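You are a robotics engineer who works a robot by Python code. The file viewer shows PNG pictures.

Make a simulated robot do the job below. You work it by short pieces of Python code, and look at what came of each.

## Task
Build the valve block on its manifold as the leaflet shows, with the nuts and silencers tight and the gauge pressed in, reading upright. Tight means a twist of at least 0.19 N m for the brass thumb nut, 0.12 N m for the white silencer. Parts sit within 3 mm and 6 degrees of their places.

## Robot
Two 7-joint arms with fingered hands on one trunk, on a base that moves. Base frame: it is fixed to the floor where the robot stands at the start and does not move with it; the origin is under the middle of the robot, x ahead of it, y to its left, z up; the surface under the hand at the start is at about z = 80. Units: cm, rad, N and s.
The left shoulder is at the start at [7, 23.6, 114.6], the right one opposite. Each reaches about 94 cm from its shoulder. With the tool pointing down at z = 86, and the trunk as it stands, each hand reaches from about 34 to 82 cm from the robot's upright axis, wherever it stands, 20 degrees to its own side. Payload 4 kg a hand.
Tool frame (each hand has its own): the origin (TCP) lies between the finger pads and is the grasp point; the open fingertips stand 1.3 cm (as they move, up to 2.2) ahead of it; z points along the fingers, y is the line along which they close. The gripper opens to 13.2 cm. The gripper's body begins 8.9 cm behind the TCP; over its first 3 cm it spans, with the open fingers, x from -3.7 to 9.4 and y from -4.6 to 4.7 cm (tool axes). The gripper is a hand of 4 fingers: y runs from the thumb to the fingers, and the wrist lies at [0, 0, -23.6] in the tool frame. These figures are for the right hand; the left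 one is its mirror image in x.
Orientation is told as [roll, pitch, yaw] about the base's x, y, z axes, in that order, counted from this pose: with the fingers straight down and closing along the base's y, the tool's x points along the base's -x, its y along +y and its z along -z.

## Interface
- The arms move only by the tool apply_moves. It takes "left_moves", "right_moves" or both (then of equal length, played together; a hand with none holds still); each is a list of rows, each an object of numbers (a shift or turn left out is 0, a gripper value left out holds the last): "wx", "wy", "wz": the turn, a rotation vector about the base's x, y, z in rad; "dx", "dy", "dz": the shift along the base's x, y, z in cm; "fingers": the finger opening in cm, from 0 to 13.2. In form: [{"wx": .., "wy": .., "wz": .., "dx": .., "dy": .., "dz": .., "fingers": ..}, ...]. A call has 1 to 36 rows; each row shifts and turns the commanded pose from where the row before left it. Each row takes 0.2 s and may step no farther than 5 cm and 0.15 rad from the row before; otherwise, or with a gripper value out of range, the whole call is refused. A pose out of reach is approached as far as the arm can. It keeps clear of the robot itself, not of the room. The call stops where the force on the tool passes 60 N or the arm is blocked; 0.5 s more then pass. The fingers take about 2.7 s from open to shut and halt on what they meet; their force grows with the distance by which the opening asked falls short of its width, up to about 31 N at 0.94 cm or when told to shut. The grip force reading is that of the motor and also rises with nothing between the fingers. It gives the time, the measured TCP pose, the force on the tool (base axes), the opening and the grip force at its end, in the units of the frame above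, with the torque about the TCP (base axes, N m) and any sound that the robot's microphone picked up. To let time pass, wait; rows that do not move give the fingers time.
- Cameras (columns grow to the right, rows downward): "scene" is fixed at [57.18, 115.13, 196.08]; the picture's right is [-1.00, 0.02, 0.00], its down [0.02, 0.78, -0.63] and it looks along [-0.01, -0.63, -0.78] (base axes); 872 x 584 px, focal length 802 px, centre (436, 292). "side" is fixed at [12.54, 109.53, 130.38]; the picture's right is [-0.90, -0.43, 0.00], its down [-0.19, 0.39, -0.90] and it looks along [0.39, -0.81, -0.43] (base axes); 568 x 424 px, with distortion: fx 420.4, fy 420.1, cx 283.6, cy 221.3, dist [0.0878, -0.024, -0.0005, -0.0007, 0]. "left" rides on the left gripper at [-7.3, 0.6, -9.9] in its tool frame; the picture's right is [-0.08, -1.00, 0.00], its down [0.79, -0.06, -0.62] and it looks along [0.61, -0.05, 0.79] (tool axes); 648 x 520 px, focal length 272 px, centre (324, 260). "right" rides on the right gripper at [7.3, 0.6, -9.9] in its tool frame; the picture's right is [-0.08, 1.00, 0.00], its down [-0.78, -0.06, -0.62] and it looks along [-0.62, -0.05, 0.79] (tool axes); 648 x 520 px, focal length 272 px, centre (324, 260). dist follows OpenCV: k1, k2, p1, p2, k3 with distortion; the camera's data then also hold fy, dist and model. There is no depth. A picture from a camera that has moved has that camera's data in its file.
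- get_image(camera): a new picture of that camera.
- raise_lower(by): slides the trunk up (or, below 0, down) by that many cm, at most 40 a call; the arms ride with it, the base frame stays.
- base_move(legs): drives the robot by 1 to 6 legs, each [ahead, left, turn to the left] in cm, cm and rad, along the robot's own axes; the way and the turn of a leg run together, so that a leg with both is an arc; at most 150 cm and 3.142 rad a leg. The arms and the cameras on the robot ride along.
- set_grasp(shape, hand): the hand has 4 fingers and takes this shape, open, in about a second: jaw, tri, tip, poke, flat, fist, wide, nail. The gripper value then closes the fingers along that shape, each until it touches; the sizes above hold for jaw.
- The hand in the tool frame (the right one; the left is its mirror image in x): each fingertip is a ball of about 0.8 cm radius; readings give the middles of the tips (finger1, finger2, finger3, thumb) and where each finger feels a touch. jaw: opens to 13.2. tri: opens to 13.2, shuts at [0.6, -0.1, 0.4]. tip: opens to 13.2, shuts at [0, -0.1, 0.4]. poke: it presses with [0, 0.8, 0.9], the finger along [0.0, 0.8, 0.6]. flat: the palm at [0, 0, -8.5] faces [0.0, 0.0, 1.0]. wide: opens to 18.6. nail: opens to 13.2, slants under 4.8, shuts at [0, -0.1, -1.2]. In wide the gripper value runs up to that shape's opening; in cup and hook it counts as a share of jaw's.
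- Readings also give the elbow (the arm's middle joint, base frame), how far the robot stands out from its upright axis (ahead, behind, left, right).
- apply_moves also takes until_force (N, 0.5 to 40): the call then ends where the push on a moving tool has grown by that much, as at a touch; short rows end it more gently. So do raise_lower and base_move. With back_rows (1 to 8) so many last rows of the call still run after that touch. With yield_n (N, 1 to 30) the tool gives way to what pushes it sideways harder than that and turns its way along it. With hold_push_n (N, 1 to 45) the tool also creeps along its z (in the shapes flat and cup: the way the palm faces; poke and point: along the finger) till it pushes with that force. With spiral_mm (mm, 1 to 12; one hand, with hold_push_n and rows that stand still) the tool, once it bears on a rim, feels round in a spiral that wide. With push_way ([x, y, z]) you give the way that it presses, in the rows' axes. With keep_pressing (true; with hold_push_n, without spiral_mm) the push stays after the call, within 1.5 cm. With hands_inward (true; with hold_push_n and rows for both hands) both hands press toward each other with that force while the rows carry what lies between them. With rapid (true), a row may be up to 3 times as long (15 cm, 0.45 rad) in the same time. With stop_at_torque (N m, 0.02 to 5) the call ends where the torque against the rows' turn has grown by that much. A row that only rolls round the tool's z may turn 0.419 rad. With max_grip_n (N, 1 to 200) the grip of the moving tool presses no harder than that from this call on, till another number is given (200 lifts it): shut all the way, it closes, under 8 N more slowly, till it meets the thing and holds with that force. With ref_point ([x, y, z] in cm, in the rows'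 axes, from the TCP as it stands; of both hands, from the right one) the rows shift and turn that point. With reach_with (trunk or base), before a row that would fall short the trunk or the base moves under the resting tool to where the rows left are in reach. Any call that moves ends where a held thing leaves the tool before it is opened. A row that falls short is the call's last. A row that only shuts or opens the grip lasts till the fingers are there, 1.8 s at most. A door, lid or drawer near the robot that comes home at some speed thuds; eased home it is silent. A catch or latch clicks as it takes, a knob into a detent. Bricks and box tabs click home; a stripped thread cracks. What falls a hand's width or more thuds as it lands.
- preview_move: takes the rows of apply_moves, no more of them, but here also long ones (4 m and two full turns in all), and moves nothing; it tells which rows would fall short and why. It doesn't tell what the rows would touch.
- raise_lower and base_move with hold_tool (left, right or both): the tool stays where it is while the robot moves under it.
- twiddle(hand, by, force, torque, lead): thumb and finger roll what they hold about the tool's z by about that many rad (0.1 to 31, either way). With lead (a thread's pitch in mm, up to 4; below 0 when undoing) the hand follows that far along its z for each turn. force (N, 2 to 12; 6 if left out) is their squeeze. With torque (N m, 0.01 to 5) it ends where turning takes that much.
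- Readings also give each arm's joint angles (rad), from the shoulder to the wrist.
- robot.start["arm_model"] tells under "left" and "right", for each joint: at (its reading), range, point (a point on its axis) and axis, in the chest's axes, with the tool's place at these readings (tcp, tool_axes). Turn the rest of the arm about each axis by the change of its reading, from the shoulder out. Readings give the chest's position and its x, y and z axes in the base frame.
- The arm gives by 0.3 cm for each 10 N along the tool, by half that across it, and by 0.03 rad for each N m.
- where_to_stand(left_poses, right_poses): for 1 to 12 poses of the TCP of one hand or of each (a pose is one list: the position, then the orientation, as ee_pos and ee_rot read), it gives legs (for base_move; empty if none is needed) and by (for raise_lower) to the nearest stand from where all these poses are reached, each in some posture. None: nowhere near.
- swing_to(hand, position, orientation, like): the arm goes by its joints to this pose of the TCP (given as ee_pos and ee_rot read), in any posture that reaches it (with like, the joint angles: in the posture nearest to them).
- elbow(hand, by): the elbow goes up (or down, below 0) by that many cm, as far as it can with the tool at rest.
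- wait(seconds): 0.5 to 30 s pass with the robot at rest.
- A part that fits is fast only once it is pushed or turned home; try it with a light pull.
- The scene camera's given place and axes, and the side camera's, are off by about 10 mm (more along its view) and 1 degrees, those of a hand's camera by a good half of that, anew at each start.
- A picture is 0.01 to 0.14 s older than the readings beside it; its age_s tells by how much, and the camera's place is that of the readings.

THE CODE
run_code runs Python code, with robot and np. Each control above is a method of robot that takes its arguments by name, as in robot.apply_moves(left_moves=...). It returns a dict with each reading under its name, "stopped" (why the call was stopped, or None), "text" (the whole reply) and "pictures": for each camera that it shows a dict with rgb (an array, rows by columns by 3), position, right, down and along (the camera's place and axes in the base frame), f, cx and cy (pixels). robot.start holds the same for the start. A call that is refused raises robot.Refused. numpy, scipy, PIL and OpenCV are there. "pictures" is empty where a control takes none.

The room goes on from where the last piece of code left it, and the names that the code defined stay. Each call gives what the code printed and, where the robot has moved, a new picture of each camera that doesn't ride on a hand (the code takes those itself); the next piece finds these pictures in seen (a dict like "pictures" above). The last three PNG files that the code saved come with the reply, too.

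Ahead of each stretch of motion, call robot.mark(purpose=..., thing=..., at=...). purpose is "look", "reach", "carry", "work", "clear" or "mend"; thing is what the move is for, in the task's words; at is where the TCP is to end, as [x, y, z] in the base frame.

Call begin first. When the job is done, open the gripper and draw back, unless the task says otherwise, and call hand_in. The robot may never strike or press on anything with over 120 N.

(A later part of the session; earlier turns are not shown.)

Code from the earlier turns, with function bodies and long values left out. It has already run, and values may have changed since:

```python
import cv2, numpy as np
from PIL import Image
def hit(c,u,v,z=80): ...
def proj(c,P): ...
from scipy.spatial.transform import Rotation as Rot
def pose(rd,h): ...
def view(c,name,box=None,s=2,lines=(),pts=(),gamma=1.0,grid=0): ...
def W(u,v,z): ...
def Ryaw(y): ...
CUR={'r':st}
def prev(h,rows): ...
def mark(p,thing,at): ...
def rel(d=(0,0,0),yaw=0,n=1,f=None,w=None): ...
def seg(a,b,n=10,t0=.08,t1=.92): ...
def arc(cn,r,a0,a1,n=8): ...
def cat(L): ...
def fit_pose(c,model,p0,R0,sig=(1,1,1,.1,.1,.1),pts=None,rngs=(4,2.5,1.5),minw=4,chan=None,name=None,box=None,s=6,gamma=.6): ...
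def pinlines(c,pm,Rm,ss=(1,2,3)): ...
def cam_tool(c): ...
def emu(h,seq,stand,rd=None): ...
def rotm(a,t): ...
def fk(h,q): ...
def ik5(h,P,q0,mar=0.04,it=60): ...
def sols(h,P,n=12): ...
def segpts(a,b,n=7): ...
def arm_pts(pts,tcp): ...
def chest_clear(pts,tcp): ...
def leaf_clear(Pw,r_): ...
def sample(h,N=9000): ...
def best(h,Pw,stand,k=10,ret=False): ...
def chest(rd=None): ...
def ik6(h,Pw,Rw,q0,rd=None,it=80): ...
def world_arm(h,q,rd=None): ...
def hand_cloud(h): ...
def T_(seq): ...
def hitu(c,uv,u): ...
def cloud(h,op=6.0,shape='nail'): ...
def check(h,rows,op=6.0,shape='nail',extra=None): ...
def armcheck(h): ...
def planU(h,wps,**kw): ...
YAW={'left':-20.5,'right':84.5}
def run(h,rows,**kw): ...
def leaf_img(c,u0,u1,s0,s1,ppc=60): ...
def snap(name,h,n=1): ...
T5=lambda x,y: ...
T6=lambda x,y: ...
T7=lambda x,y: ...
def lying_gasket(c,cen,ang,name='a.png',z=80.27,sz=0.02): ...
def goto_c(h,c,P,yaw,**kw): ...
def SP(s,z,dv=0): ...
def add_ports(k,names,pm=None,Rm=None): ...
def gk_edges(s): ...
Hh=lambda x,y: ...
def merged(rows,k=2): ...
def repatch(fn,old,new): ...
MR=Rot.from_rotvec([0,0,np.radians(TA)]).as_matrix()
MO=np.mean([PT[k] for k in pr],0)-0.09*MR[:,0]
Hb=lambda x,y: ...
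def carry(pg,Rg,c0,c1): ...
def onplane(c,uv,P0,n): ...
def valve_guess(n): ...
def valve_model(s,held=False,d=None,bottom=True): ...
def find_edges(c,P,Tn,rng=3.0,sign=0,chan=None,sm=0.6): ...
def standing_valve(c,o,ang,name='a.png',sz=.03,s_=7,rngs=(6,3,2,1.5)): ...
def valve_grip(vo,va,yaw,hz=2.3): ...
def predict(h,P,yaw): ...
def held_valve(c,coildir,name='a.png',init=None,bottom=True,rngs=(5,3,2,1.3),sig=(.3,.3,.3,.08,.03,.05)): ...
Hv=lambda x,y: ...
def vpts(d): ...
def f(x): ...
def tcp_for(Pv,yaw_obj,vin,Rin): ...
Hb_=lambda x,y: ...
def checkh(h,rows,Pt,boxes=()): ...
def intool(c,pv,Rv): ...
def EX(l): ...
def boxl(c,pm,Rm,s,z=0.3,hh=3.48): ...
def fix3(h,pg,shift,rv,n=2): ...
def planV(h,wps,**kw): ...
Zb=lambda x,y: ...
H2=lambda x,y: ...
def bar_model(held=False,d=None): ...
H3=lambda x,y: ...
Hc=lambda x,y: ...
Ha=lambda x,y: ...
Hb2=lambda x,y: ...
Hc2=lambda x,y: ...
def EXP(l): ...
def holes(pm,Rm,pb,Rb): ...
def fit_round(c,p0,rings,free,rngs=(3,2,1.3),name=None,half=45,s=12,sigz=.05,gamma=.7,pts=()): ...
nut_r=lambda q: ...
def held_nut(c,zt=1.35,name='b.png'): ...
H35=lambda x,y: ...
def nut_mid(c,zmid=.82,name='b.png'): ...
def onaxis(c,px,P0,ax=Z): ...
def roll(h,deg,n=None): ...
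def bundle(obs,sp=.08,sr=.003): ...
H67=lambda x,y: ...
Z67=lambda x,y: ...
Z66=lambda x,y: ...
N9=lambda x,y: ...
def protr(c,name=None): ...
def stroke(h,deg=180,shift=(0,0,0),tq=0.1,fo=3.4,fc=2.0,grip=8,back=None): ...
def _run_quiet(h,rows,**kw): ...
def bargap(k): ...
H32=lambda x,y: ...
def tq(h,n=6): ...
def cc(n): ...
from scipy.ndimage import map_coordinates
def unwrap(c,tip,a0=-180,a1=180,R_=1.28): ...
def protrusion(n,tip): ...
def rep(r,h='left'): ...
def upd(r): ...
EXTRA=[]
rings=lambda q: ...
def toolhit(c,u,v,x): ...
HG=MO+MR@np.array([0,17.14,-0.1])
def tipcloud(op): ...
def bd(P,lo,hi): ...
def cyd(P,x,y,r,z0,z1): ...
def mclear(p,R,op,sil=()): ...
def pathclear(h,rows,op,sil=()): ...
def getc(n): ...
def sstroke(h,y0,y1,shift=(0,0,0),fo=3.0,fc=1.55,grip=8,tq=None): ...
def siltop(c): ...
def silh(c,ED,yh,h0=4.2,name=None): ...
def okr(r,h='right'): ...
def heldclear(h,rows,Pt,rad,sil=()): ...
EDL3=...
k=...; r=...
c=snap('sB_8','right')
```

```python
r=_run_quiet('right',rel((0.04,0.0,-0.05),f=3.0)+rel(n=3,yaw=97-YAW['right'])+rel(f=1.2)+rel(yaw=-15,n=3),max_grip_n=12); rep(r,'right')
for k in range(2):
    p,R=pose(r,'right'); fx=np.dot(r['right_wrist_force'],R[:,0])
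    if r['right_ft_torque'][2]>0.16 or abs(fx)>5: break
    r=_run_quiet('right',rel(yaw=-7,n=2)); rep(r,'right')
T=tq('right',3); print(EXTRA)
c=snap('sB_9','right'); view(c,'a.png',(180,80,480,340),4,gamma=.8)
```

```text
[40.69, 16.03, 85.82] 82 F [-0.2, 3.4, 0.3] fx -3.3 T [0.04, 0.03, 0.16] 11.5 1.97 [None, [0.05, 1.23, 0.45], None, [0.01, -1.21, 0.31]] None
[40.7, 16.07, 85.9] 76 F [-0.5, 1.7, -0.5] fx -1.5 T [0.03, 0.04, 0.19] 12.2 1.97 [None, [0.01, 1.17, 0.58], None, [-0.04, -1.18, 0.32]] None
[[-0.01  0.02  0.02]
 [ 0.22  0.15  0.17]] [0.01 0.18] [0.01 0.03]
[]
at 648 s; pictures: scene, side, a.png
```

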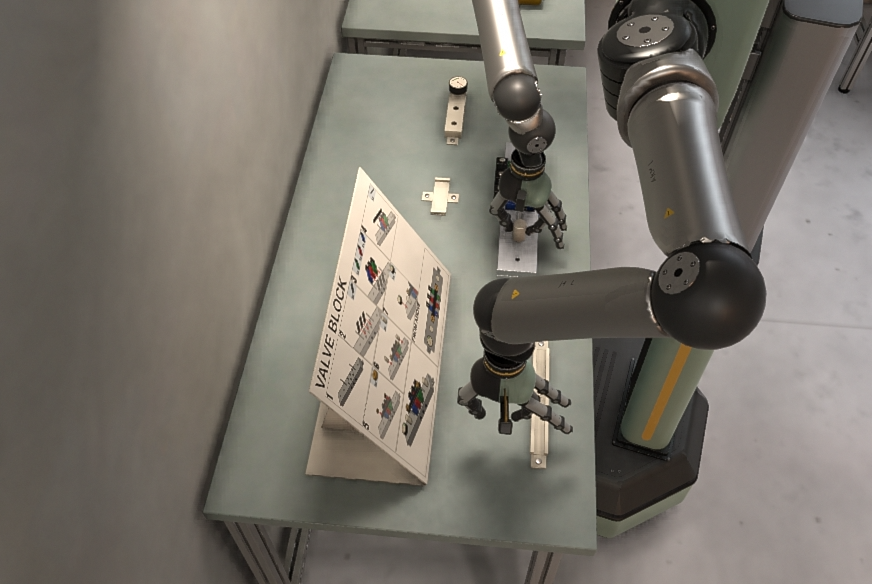

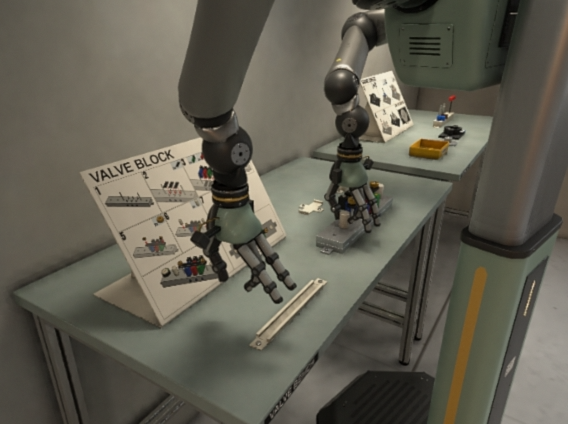

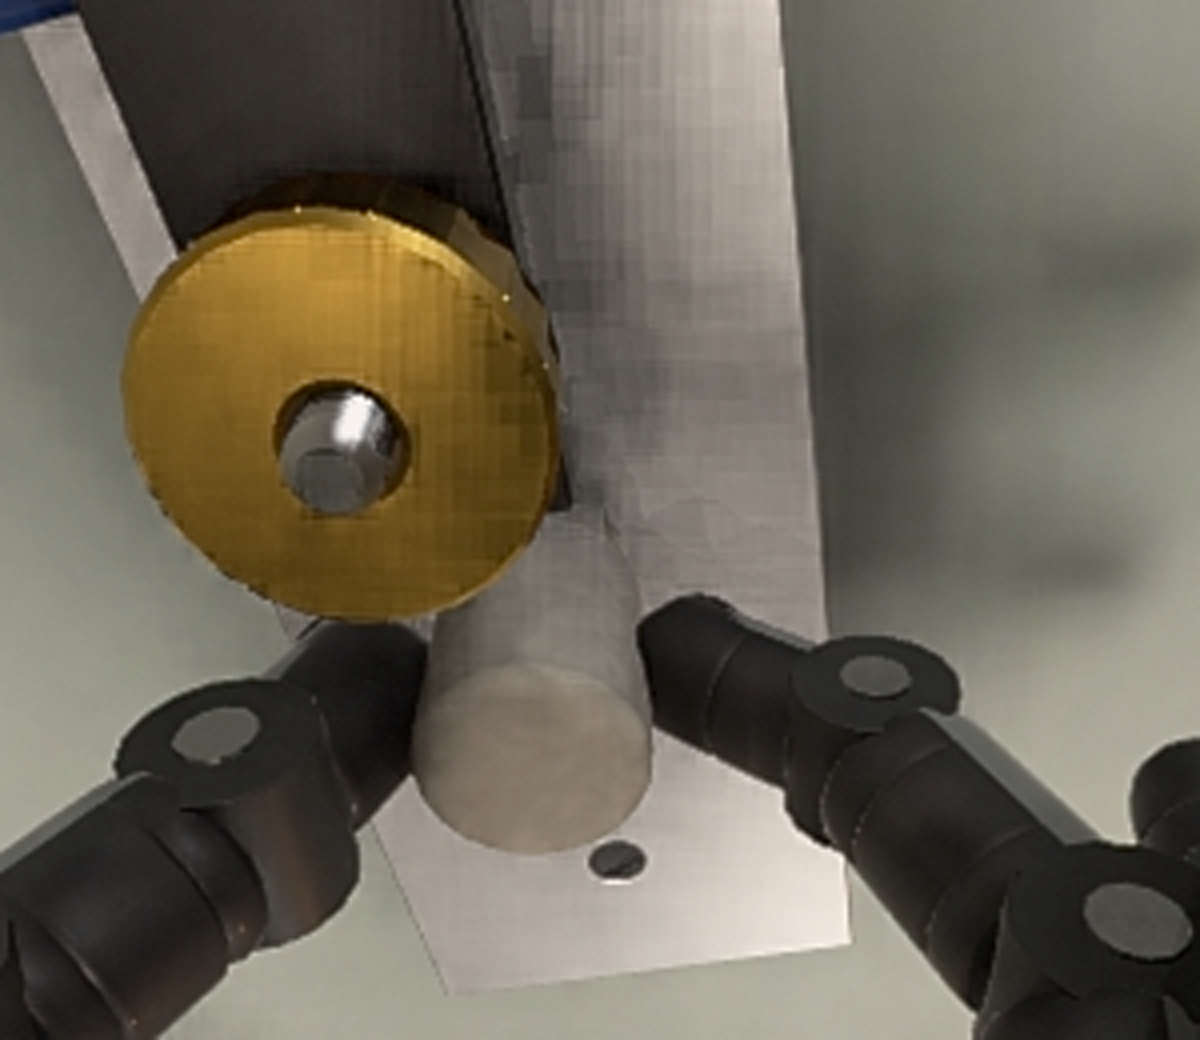

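```python
cg=getc('sB_0')
xg=fit_round(cg,[50.33,-28.25,84.6],lambda q:[(0,q[0],0,345,24)],[2.1],name='b.png',half=75,s=7,sigz=.02,rngs=(4,3,2,1.3))
def dial_angle(c,ctr,Rg=np.eye(3),zoff=-0.05,name=None):
    """angle (base frame, deg) of the dial's 'down' direction from ticks; also needle"""
    A=np.radians(np.arange(0,360,.25)); 
    def ring(rs):
        P=np.stack([np.cos(A)[None]*rs[:,None],np.sin(A)[None]*rs[:,None],np.full((len(rs),len(A)),zoff)],-1).reshape(-1,3)@Rg.T+ctr
        q=proj(c,P); return np.stack([map_coordinates(c['rgb'][...,k].astype(float),[q[:,1],q[:,0]],order=3) for k in range(3)],-1).reshape(len(rs),len(A),3)
    im=ring(np.linspace(0.2,2.2,100))
    if name: Image.fromarray(np.clip(im,0,255).astype(np.uint8)).resize((1440,300)).save(name)
    t=ring(np.linspace(1.5,1.68,6))[...,0].mean(0); from scipy.ndimage import median_filter
    t=1-t/median_filter(t,61,mode='wrap'); n=ring(np.linspace(0.6,1.2,8))[...,1].mean(0); n=1-n/median_filter(n,161,mode='wrap'); g=ring(np.linspace(0.6,0.9,4)); g=(g[...,0]-g[...,1]).mean(0)
    a0=np.degrees(A[np.argmax(g)])
    best=max(((np.interp((a-np.arange(13)*22.5)%360,np.degrees(A),t).sum(),a) for a in np.arange(a0-8,a0+8,.1)))
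    return a0,best
print(dial_angle(cg,xg[:3],name='a.png'), 'manifold x axis',np.degrees(np.arctan2(MR[1,0],MR[0,0])))
s=robot.get_image(camera='scene')['pictures']['scene']
import os; print([f for f in os.listdir('.') if f.endswith('.png')])
```

```text
fit [ 50.27 -28.27  84.6    2.07] rms 0.22 in tool [5.51 0.12 3.59]
(np.float64(126.25000000000001), (np.float64(7.434889593133377), np.float64(128.04999999999944))) manifold x axis -7.10470720607365
['r.png', 'a.png', 'c.png', 's.png', 'sc.png', 'l.png', 'b.png']
at 648 s; pictures: b.png, a.png
```

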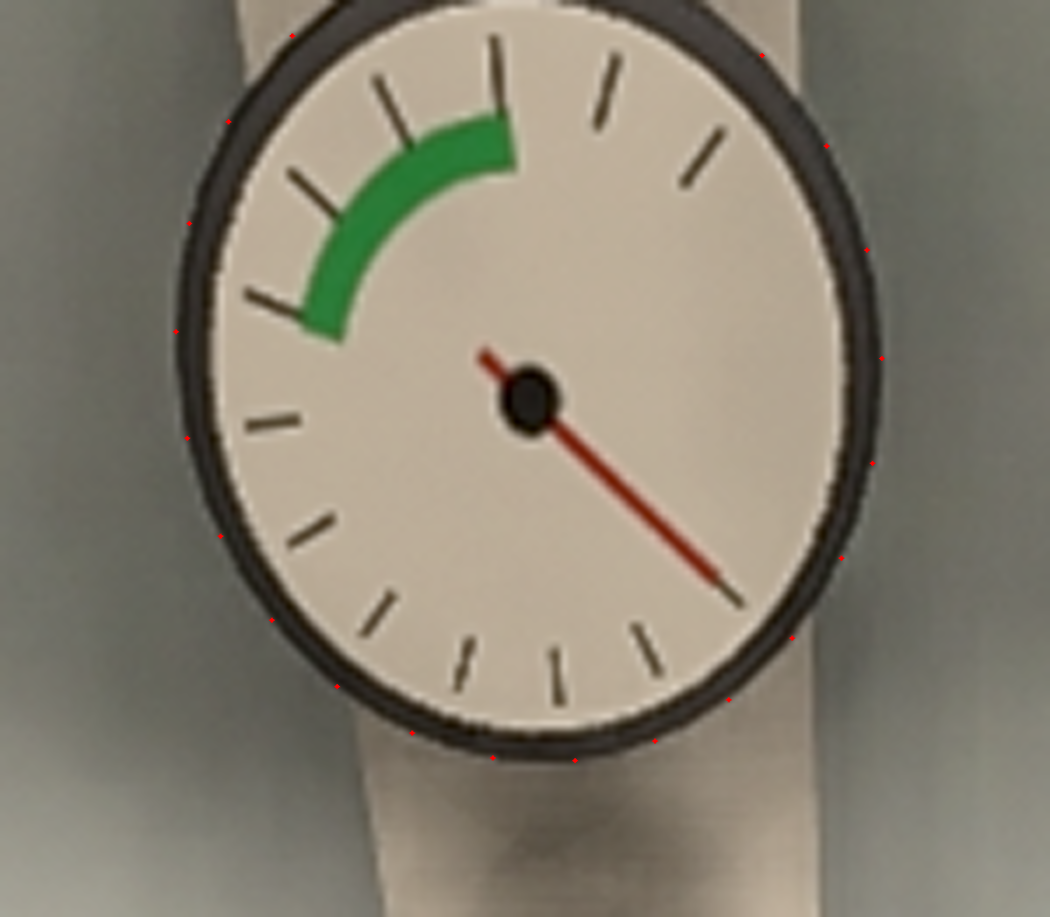

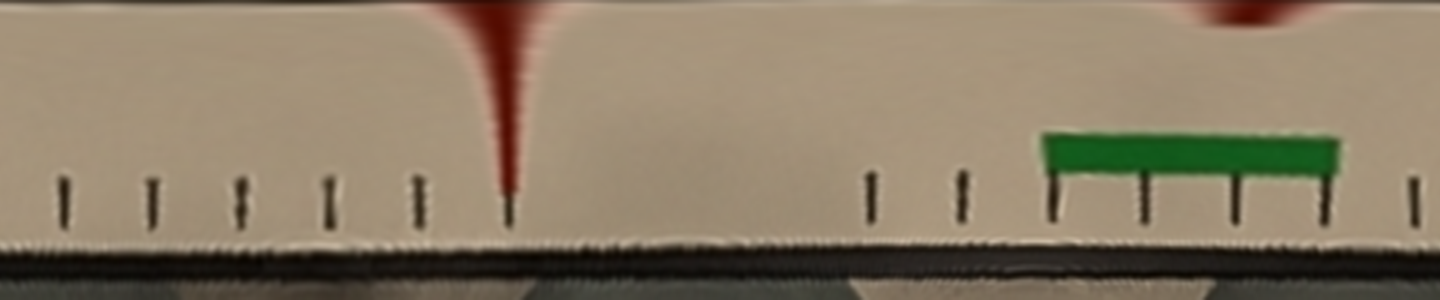

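```python
GG=np.array([50.27,-28.27,84.6])
mark('reach','gauge',GG+[0,0,-0.4])
r=_run_quiet('right',rel(f=3.6)); rep(r,'right')
p,R=pose(r,'right'); tg=GG+0.03*Ryaw(83)[:,1]
rows=planV('right',[(p+[0.2,0.1,3.4],None),(p+[3.0,-1.5,6.0],79),(W(6,47,92.4),83),(tg+[-0.3,4,4.0],83),(tg+[0,0,2.2],83)],step=3.8,f=6.0,fspan=(0.35,1)); pathclear('right',rows,3.6,sil=(-11.75,11.75)); 
print(len(rows)); 
pp,RR=p.copy(),R.copy()
for i,rw in enumerate(rows):
    pp=pp+[rw['dx'],rw['dy'],rw['dz']]; RR=Rot.from_rotvec([rw['wx'],rw['wy'],rw['wz']]).as_matrix()@RR; print(i,pp.round(1),mclear(pp,RR,rw.get('fingers',3.6),(-11.75,11.75)))
prev('right',rows)
```

```text
[40.7, 16.04, 85.97] 75 F [-0.5, -0.2, 0.4] fx 0.3 T [0.0, 0.0, 0.01] 0.1 3.62 None None
path clear (0.29, 'sil11', 1)
16
0 [40.7 16.1 87.3] (0.32, 'sil11')
1 [41.1 16.1 89.9] (2.04, 'sil11')
2 [43.8 14.5 92. ] (2.31, 'nut')
3 [45.1 11.8 92.2] (1.87, 'nut')
4 [46.1  8.1 92.3] (1.79, 'nut')
5 [46.8  4.  92.4] (3.01, 'coil')
6 [47.4  0.1 92.4] (1.93, 'nut')
7 [47.9 -3.5 92.3] (2.08, 'nut')
8 [48.4 -7.2 92. ] (1.9, 'nut')
9 [ 48.8 -10.9  91.5] (3.82, 'nut')
10 [ 49.1 -14.6  90.8] (4.87, 'sil-11')
11 [ 49.4 -18.2  90.1] (6.9, 'sil-11')
12 [ 49.7 -21.8  89.2] (9.13, 'man')
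13 [ 50.  -25.2  88.3] (11.71, 'man')
14 [ 50.2 -27.5  87.2] (13.52, 'man')
15 [ 50.2 -28.3  86.8] (14.15, 'man')
16 rows: every row is in reach
right fingertips at the last pose, as now bent (base frame): [[39.9, -29.3, 87.9], [47.7, -28.0, 86.2], [40.4, -24.8, 87.9], [53.0, -28.7, 86.2]]
at 650 s; pictures: scene, side
```

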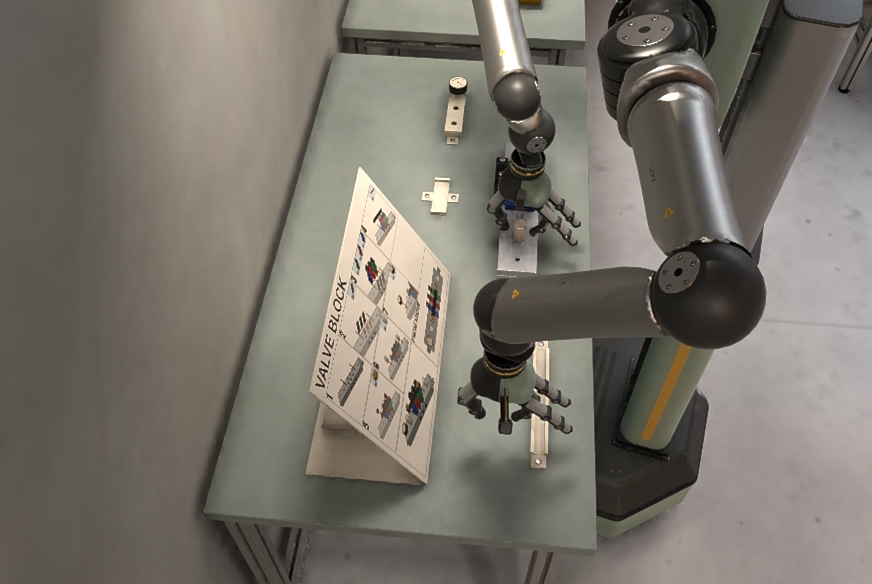

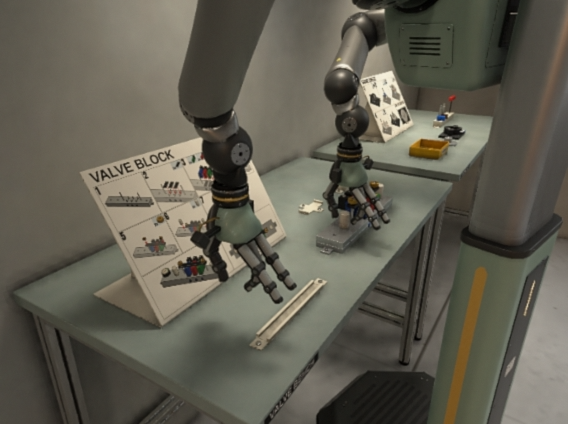

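```python
r=run('right',rows)
c=snap('g_0','right'); view(c,'a.png',(180,80,480,340),4,gamma=.8)
xg=fit_round(c,GG,lambda q:[(0,q[0],95,265,20)],[2.07],name='b.png',half=70,s=7,sigz=.01,rngs=(4,3,2,1.3))
view(robot.get_image(camera='side')['pictures']['side'],'c.png',(330,150,380,200),18)
```

```text
stopped: None t 654.0 | ee_pos=[50.35, -28.52, 86.74] ee_rot=[0.008, 0.001, 1.443] wrist_force=[0.4, 0.6, 0.1] ft_torque=[0.0, -0.04, -0.02] opening=5.88 gripper_force=0.0 joint angles=[1.538, 0.831, -2.161, 1.693, -0.965, -0.091, -0.963] elbow=[29.45, -38.4, 134.46]
  > right joints allow a turn about the tool's z of: [4.189, -2.094]
fit [ 50.23 -28.09  84.6    1.89] rms 0.22 in tool [-0.2   0.16  2.14]
at 654 s; pictures: scene, side, a.png, b.png, c.png
```

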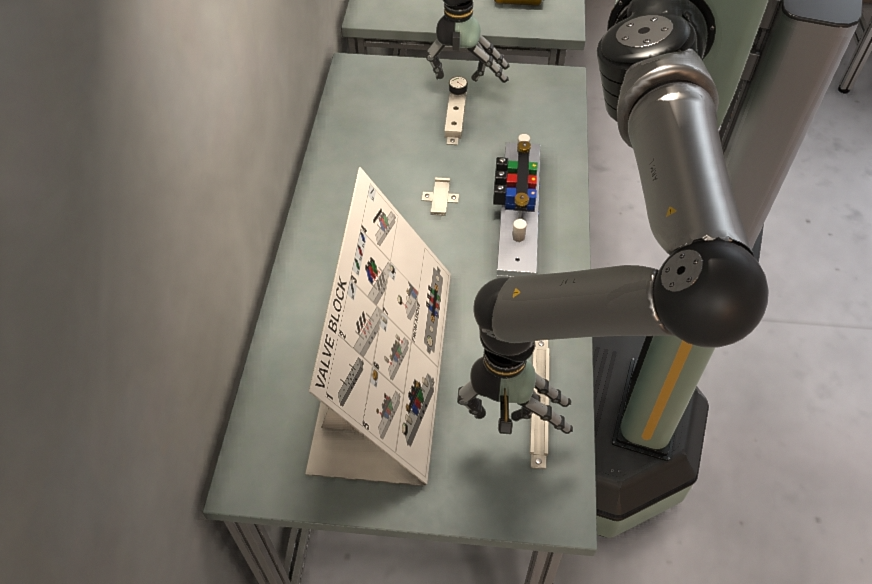

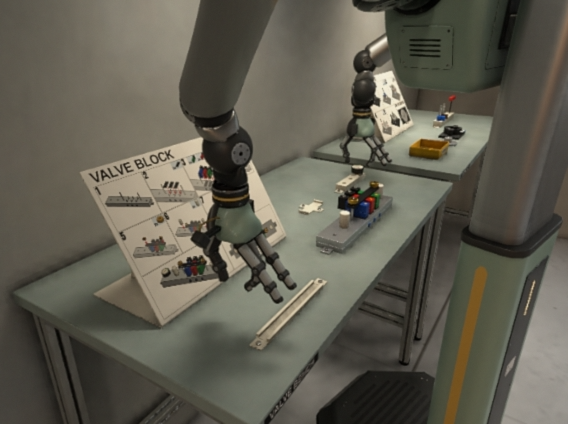

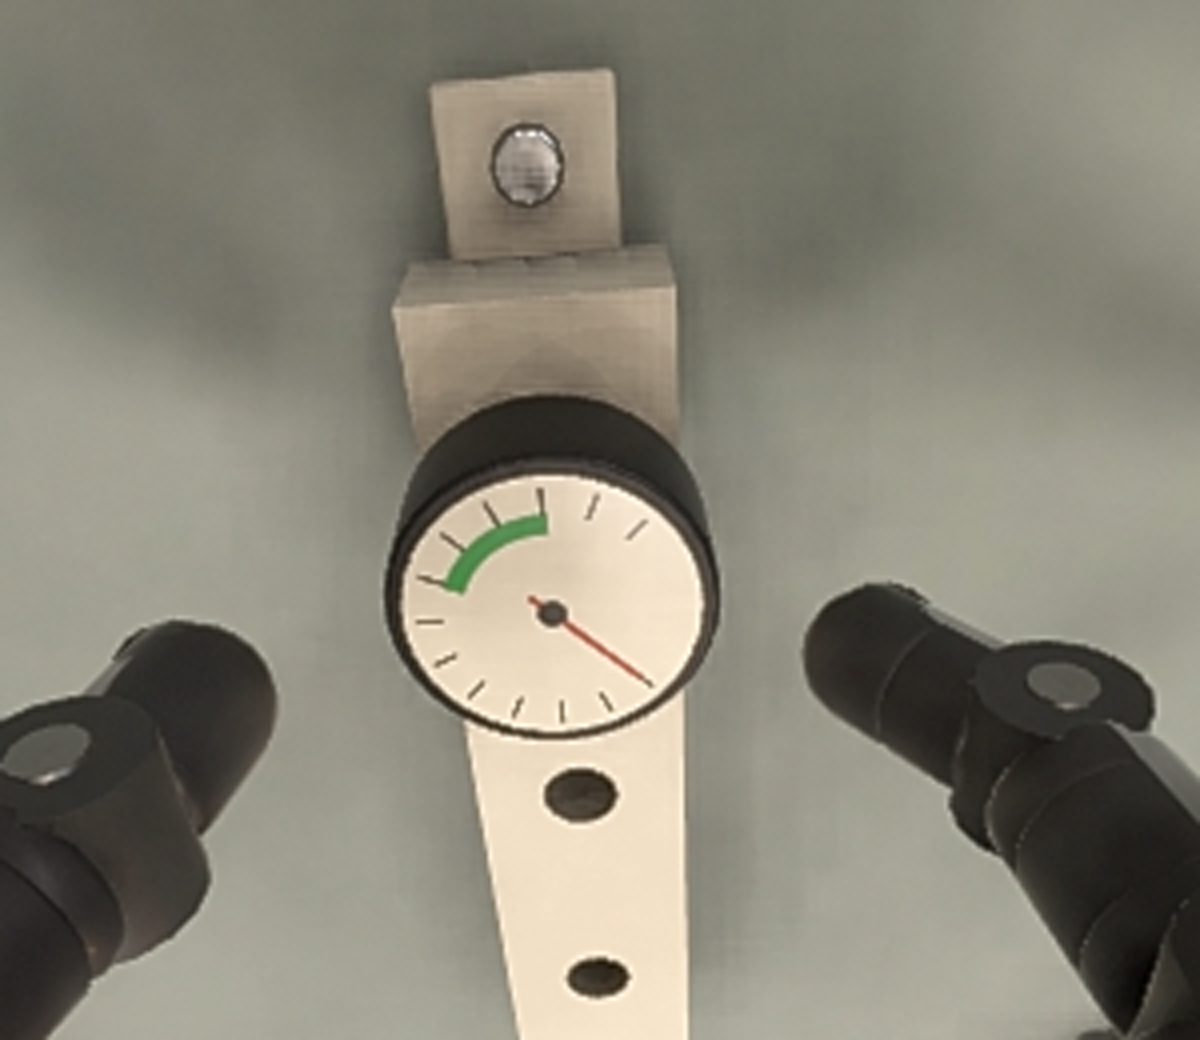

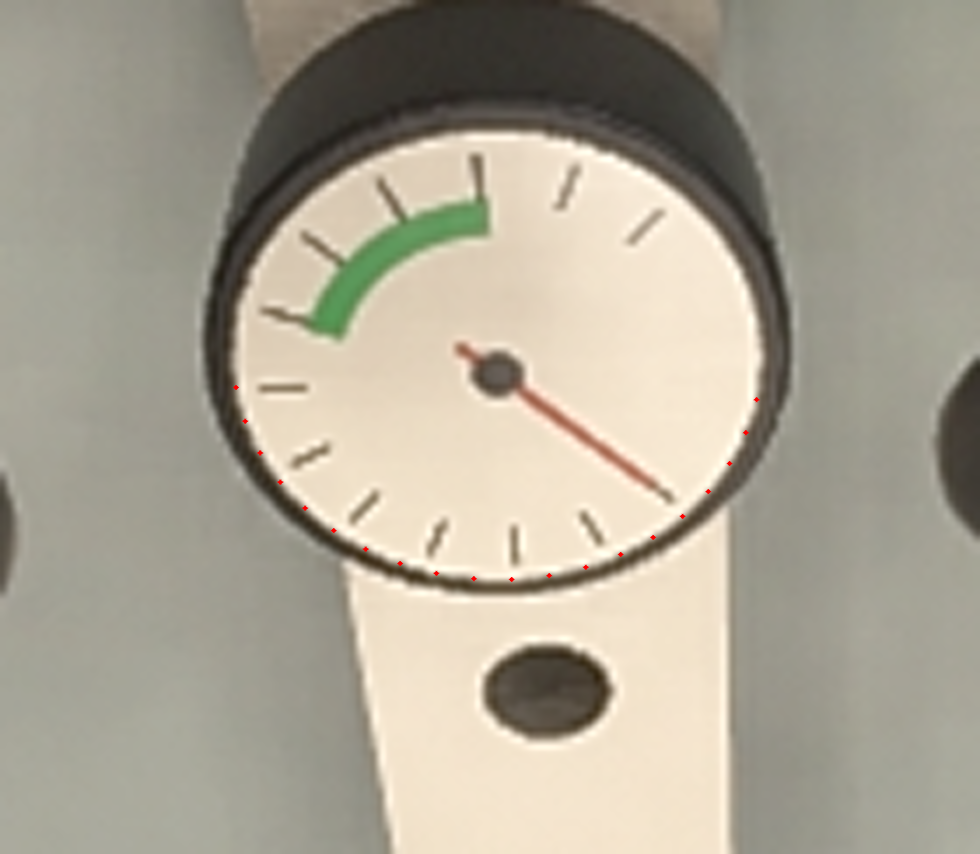

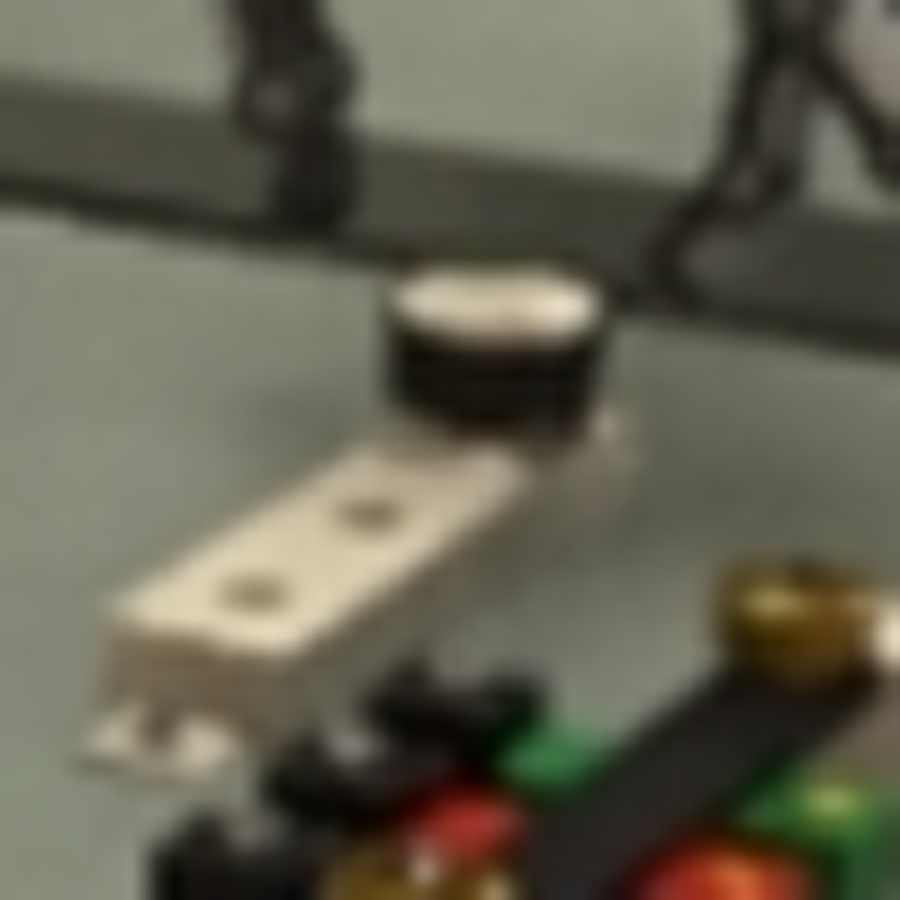

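```python
cg0,cg1=getc('sB_0'),c
for z in (84.4,84.6,84.8,85.0):
    a=fit_round(cg0,[50.27,-28.27,z],lambda q:[(0,q[0],0,345,24)],[1.85],sigz=.001,rngs=(2.5,2,1.3))
    b=fit_round(cg1,[50.23,-28.09-.6*(z-84.6),z],lambda q:[(0,q[0],0,345,24)],[1.85],sigz=.001,rngs=(2.5,2,1.3)); print()
b=fit_round(cg1,[50.23,-28.15,84.7],lambda q:[(0,q[0],0,345,24),(-q[1],2.05,-55,55,12)],[1.85,1.9],sigz=.001,rngs=(3,2,1.3),name='b.png',half=75,s=7)
print(hit(cg1,180+580/4-.4,80+795/4-.4,82.2),hit(cg1,180+597/4-.4,80+977/4-.4,82.2),hit(cg0,648/2-.25,516/2-.25,82.2))
print(hit(cg1,180+580/4-.4,80+795/4-.4,82.0),hit(cg1,180+597/4-.4,80+977/4-.4,82.0),hit(cg0,648/2-.25,516/2-.25,82.0))
```

```text
fit [ 50.3  -28.23  84.4    1.89] rms 0.18 in tool [5.47 0.1  3.79]
fit [ 50.26 -27.96  84.4    1.92] rms 0.19 in tool [-0.34  0.14  2.34]

fit [ 50.28 -28.25  84.6    1.86] rms 0.17 in tool [5.49 0.11 3.59]
fit [ 50.23 -28.08  84.6    1.88] rms 0.19 in tool [-0.21  0.15  2.14]

fit [ 50.27 -28.28  84.8    1.83] rms 0.17 in tool [5.52 0.13 3.39]
fit [ 50.21 -28.21  84.8    1.85] rms 0.18 in tool [-0.08  0.17  1.94]

fit [ 50.25 -28.3   85.     1.8 ] rms 0.18 in tool [5.54 0.14 3.19]
fit [ 50.18 -28.33  85.     1.82] rms 0.18 in tool [0.05 0.18 1.74]

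fit [ 50.22 -28.15  84.7    1.87   1.96] rms 0.33 in tool [-0.14  0.16  2.04]
[ 50.87 -22.88  82.2 ] [ 51.49 -17.99  82.2 ] [ 51.53 -18.06  82.2 ]
[ 50.91 -22.7   82.  ] [ 51.54 -17.74  82.  ] [ 51.56 -17.91  82.  ]
at 654 s; pictures: b.png
```

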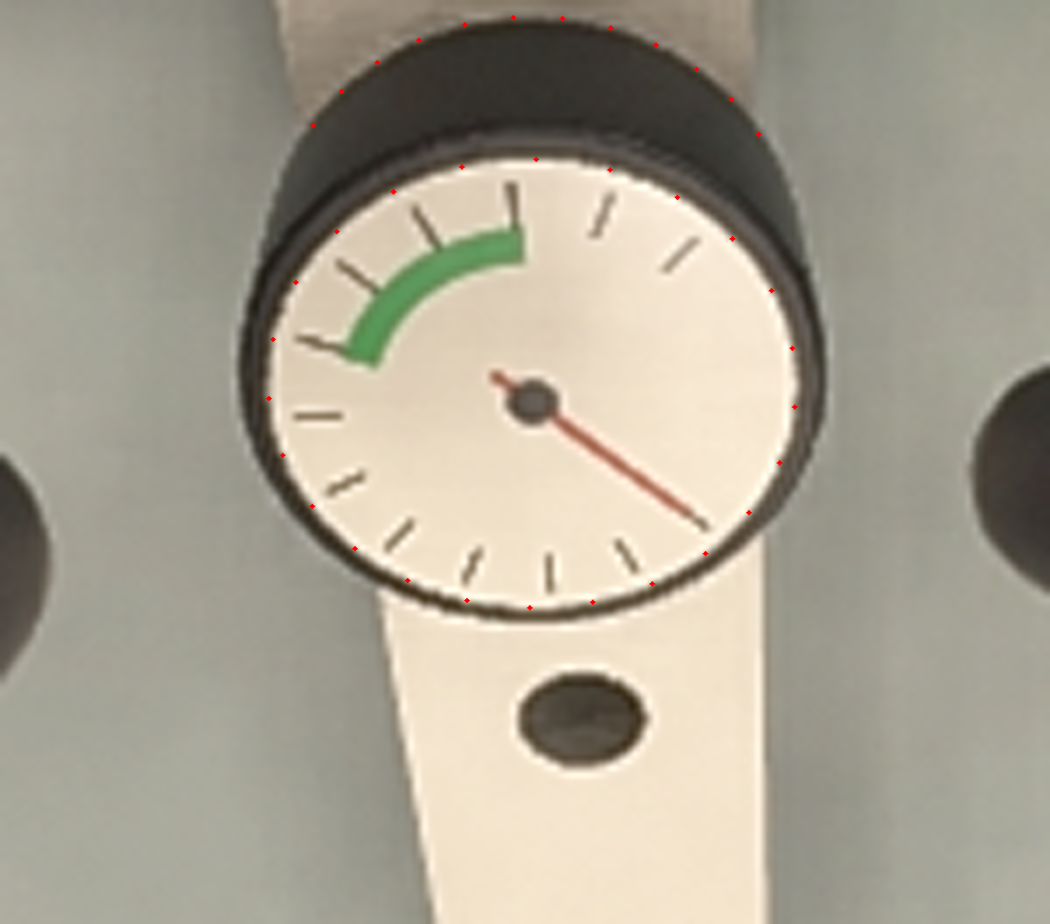

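```python
p,R=pose(c['rd'],'right'); d=R[:,1]*0.15+R[:,0]*-0.04
r=_run_quiet('right',rel((d[0],d[1],-1.5),n=2,f=5.5)+rel((0,0,-0.85),n=2),until_force=6); rep(r,'right'); print(r['right_ee_rot'])
c=snap('g_1','right')
GM=cat([arc((0,0,0),1.84,0,345,24)])
def gfit(c,z0=-0.45,name=None,x0=(0,0)):
    p,R=pose(c['rd'],'right'); a=0
    Rg0=R@np.diag([1,-1,-1.]); p0=p+R@np.array([x0[0],x0[1],z0])
    M=cat([arc((0,0,0),1.84,0,345,30),arc((0,0,-1.93),2.02,-50,50,12)])
    pg,Rg,rms=fit_pose(c,M,p0,Rg0,sig=(.5,.5,.5,.1,.1,1e-4),rngs=(4,2.5,1.5,1.2),name=name,box=(230,150,410,320),s=6,gamma=.8)
    ax=R.T@(-Rg[:,2]); t=R.T@(pg-p); a0,(sc,a1)=dial_angle(c,pg,Rot.align_vectors([Rg[:,2]],[[0,0,1]])[0].as_matrix(),zoff=0)
    print('rms %.2f dial in tool'%rms,t.round(3),'axis',(ax[:2]*1000).round(0),'mrad; world',pg,'world axis',(-Rg[:2,2]*1000).round(0),'first tick %.1f'%a1); return pg,Rg,t,ax
g1=gfit(c,name='a.png'); g0=gfit(getc('g_0'),z0=1.9,x0=(-.05,.17))
```

```text
[50.22, -28.19, 84.49] 83 F [-0.6, 0.3, 0.3] fx -0.2 T [0.02, 0.03, 0.03] 0.0 5.52 None None
[0.007, 0.001, 1.447]
rms 0.31 dial in tool [ 0.12 -0.11 -0.31] axis [ -1. -12.] mrad; world [ 50.19 -28.16  84.79] world axis [6. 1.] first tick 127.5
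rms 0.28 dial in tool [-0.03  0.17  1.87] axis [ 0. -9.] mrad; world [ 50.19 -28.26  84.88] world axis [ 1. -1.] first tick 127.7
at 655 s; pictures: scene, side, a.png
```

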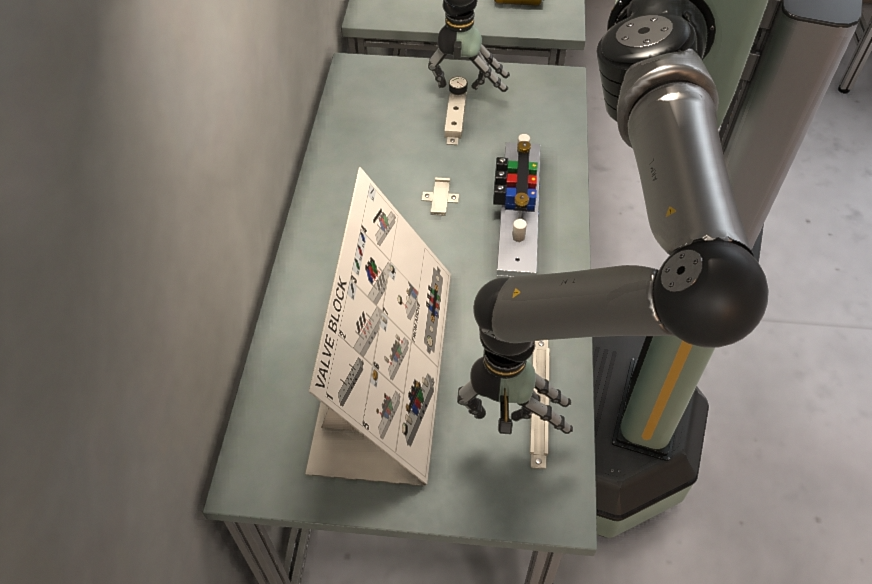

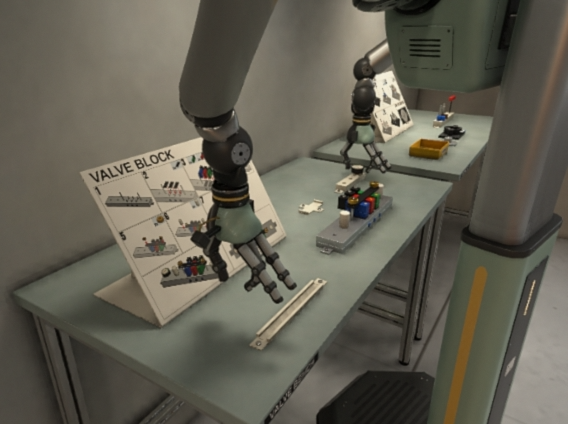

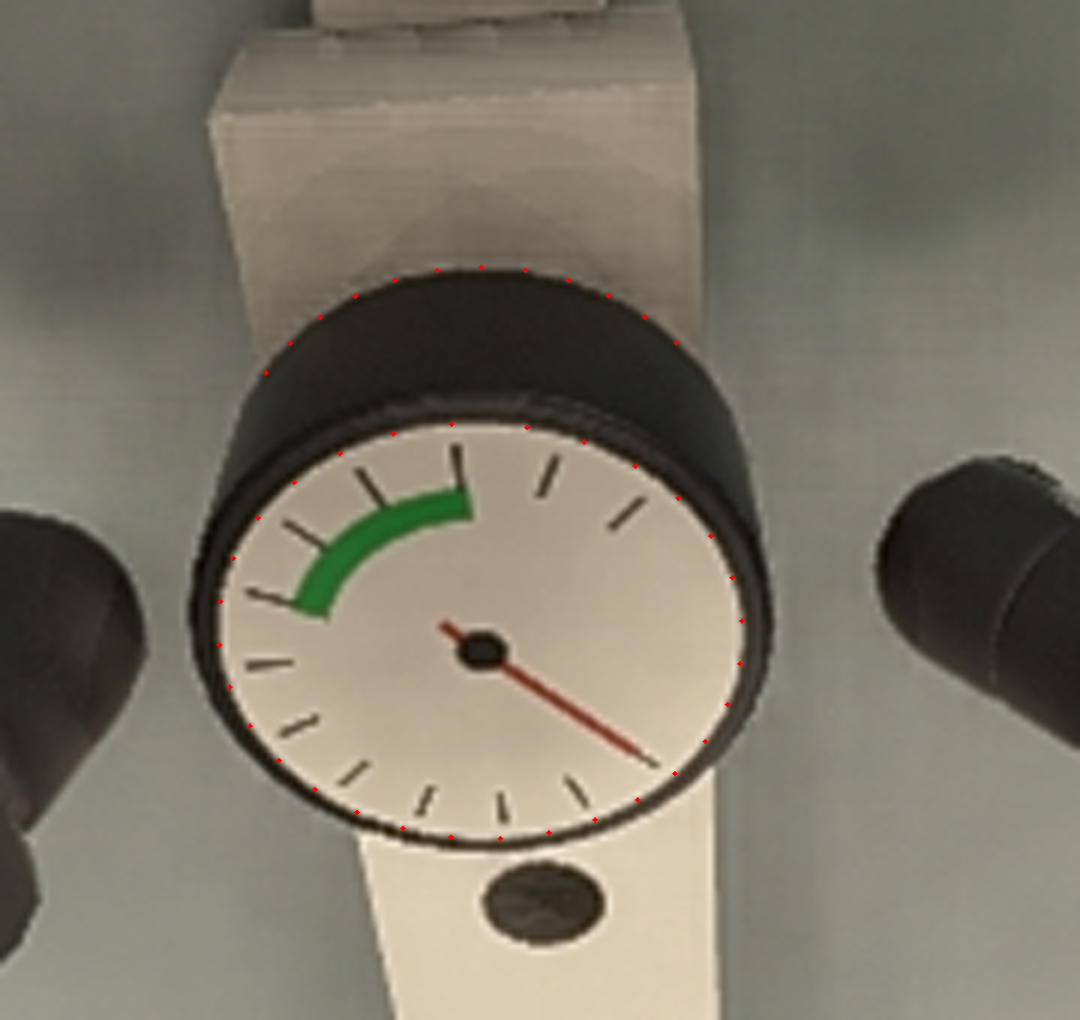

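```python
p,R=pose(c['rd'],'right'); d=R[:,0]*0.09+R[:,1]*-0.05
r=_run_quiet('right',rel((d[0],d[1],-0.15))+rel(f=3.2)+rel(),max_grip_n=10); rep(r,'right')
c=snap('g_2','right'); g2=gfit(c)
mark('carry','gauge',[HG[0],HG[1],85.3])
if r['right_opening']>3.5 and abs(g2[2][0])<0.25:
    r=_run_quiet('right',rel((0,0,2.8),n=4),until_force=12); rep(r,'right')
    c=snap('g_3','right'); g3=gfit(c,name='a.png')
view(robot.get_image(camera='side')['pictures']['side'],'c.png',(330,140,380,190),18)
```

```text
[50.13, -28.39, 84.42] 83 F [-0.3, 0.7, -0.1] fx -0.7 T [-0.03, 0.03, 0.0] 10.5 3.93 [None, [0.06, 2.1, 0.42], None, [0.04, -2.19, 0.24]] None
rms 0.36 dial in tool [ 0.04  0.02 -0.52] axis [  0. -15.] mrad; world [ 50.13 -28.21  84.9 ] world axis [ 8. -2.] first tick 127.8
[50.32, -28.43, 86.92] 83 F [0.2, 0.7, -1.1] fx -0.7 T [0.0, 0.0, 0.02] 10.2 3.9 [None, [-0.01, 2.13, 0.42], None, [0.0, -2.08, 0.25]] None
rms 0.35 dial in tool [ 0.04  0.01 -0.52] axis [ -2. -14.] mrad; world [ 50.2  -28.31  87.34] world axis [9. 1.] first tick 127.7
at 658 s; pictures: scene, side, a.png, c.png
```

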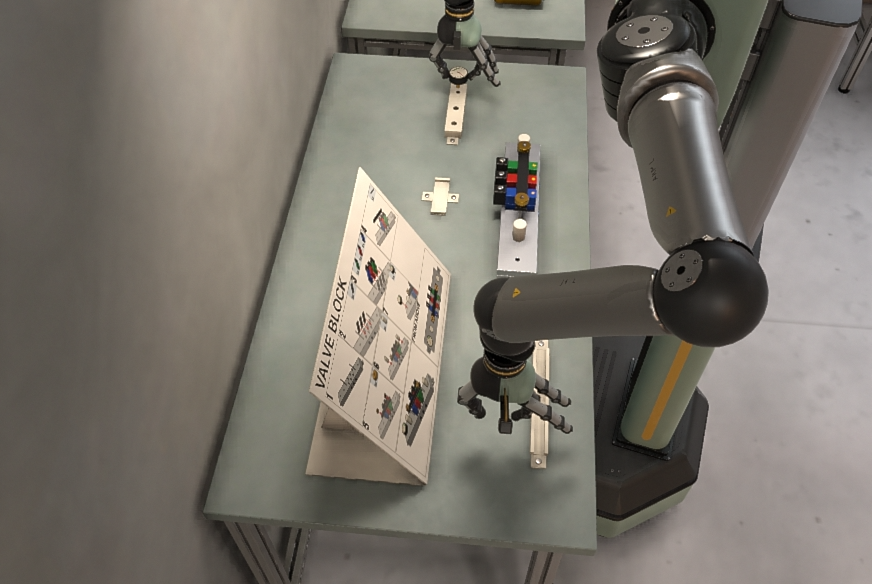

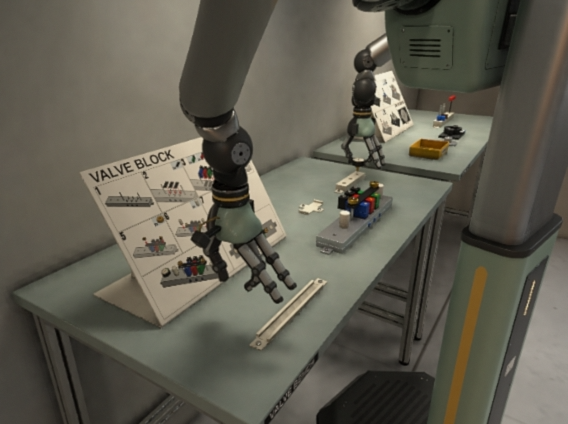

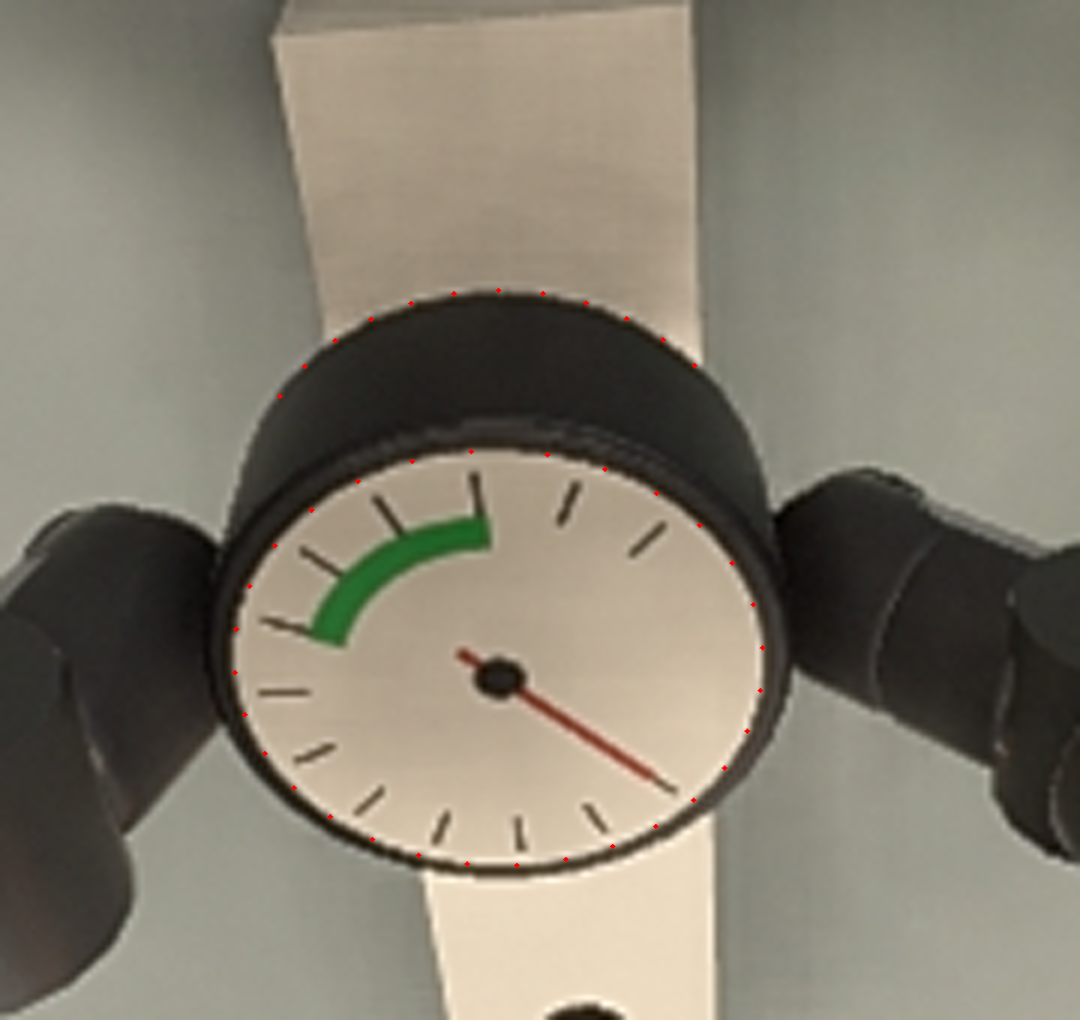

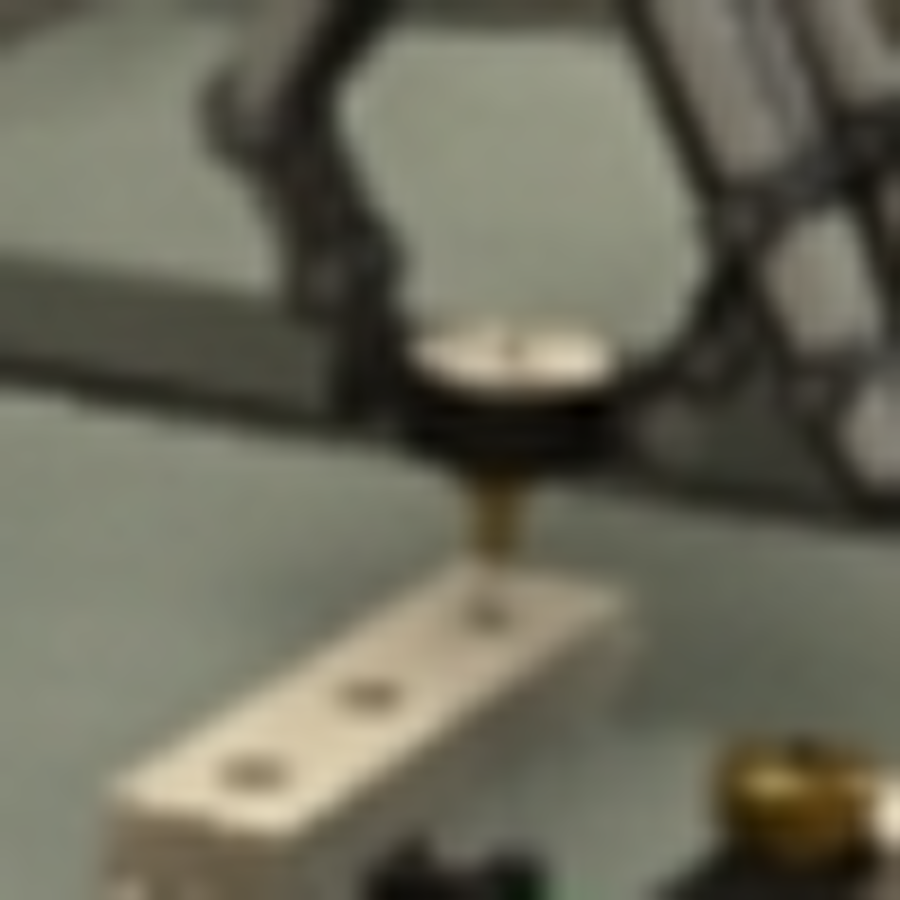

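```python
p,R=pose(CUR['r'],'right')
hov=np.array([HG[0],HG[1]+0.05,89.9])
rows=planV('right',[(p+[0,1.5,3.2],83),(W(0,49.5,92.8),83),(W(16,47.5,92.8),83),(hov+[2.0,-1.0,1.8],83),(hov,83)],step=3.3)
b=pathclear('right',rows,4.0,sil=(-11.75,11.75)); prev('right',rows)
Pt=np.array([[2.1*np.cos(a),2.1*np.sin(a),z] for a in np.linspace(0,6.28,12) for z in(-.5,1.45)]+[[0,0,3.9]])
heldclear('right',rows,Pt,0.4,sil=(-11.75,11.75)); o=check('right',rows,op=4.5)
if b[0]>1 and o['leaf'][0]>3:
    r=run('right',rows); armcheck('right')
    c=snap('g_4','right'); g4=gfit(c); view(c,'a.png',(180,80,480,340),4,gamma=.8,pts=[proj(c,HG)])
    xh=fit_round(c,HG+[0,0.08,0],lambda q:[(0,q[0],0,330,12)],[0.42],name='b.png',half=30,s=14,sigz=.01,rngs=(4,3,2,1.3))
```

```text
path clear (2.16, 'nut', 15)
19 rows: every row is in reach
right fingertips at the last pose, as now bent (base frame): [[33.2, 20.2, 89.5], [38.6, 21.8, 89.5], [33.1, 24.8, 89.7], [44.0, 21.2, 89.6]]
held clear (2.22, 'sil11', 19)
clear {'leaf': (9.0, 16), 'wall': (25.0, 1), 'stud': (3.9, 9), 'man': (7.2, 19)}
stopped: None t 662.7 | ee_pos=[41.22, 21.57, 89.9] ee_rot=[-0.001, -0.005, 1.452] wrist_force=[-0.3, -0.2, -0.9] ft_torque=[-0.01, 0.01, -0.01] opening=3.9 gripper_force=10.4 joint angles=[1.382, -0.34, -1.986, 1.829, -1.269, -0.267, 0.356] elbow=[48.37, -4.57, 130.14]
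  > right_touch: [-, [0.02, 1.99, 0.41], -, [0.03, -2.07, 0.34]]
  > right joints allow a turn about the tool's z of: [2.618, -3.316]
arm: leaf 23.4 wall 32.1 elbow [  1.27  48.52 130.  ] j5 [ 26.7   40.06 121.24]
rms 1.11 dial in tool [ 0.15  0.02 -0.74] axis [-18. -17.] mrad; world [41.15 21.52 90.73] world axis [23. 22.] first tick 127.0
fit [41.3  21.47 82.88  0.45] rms 0.43 in tool [ 0.23 -0.11  7.11]
at 663 s; pictures: scene, side, a.png, b.png
```

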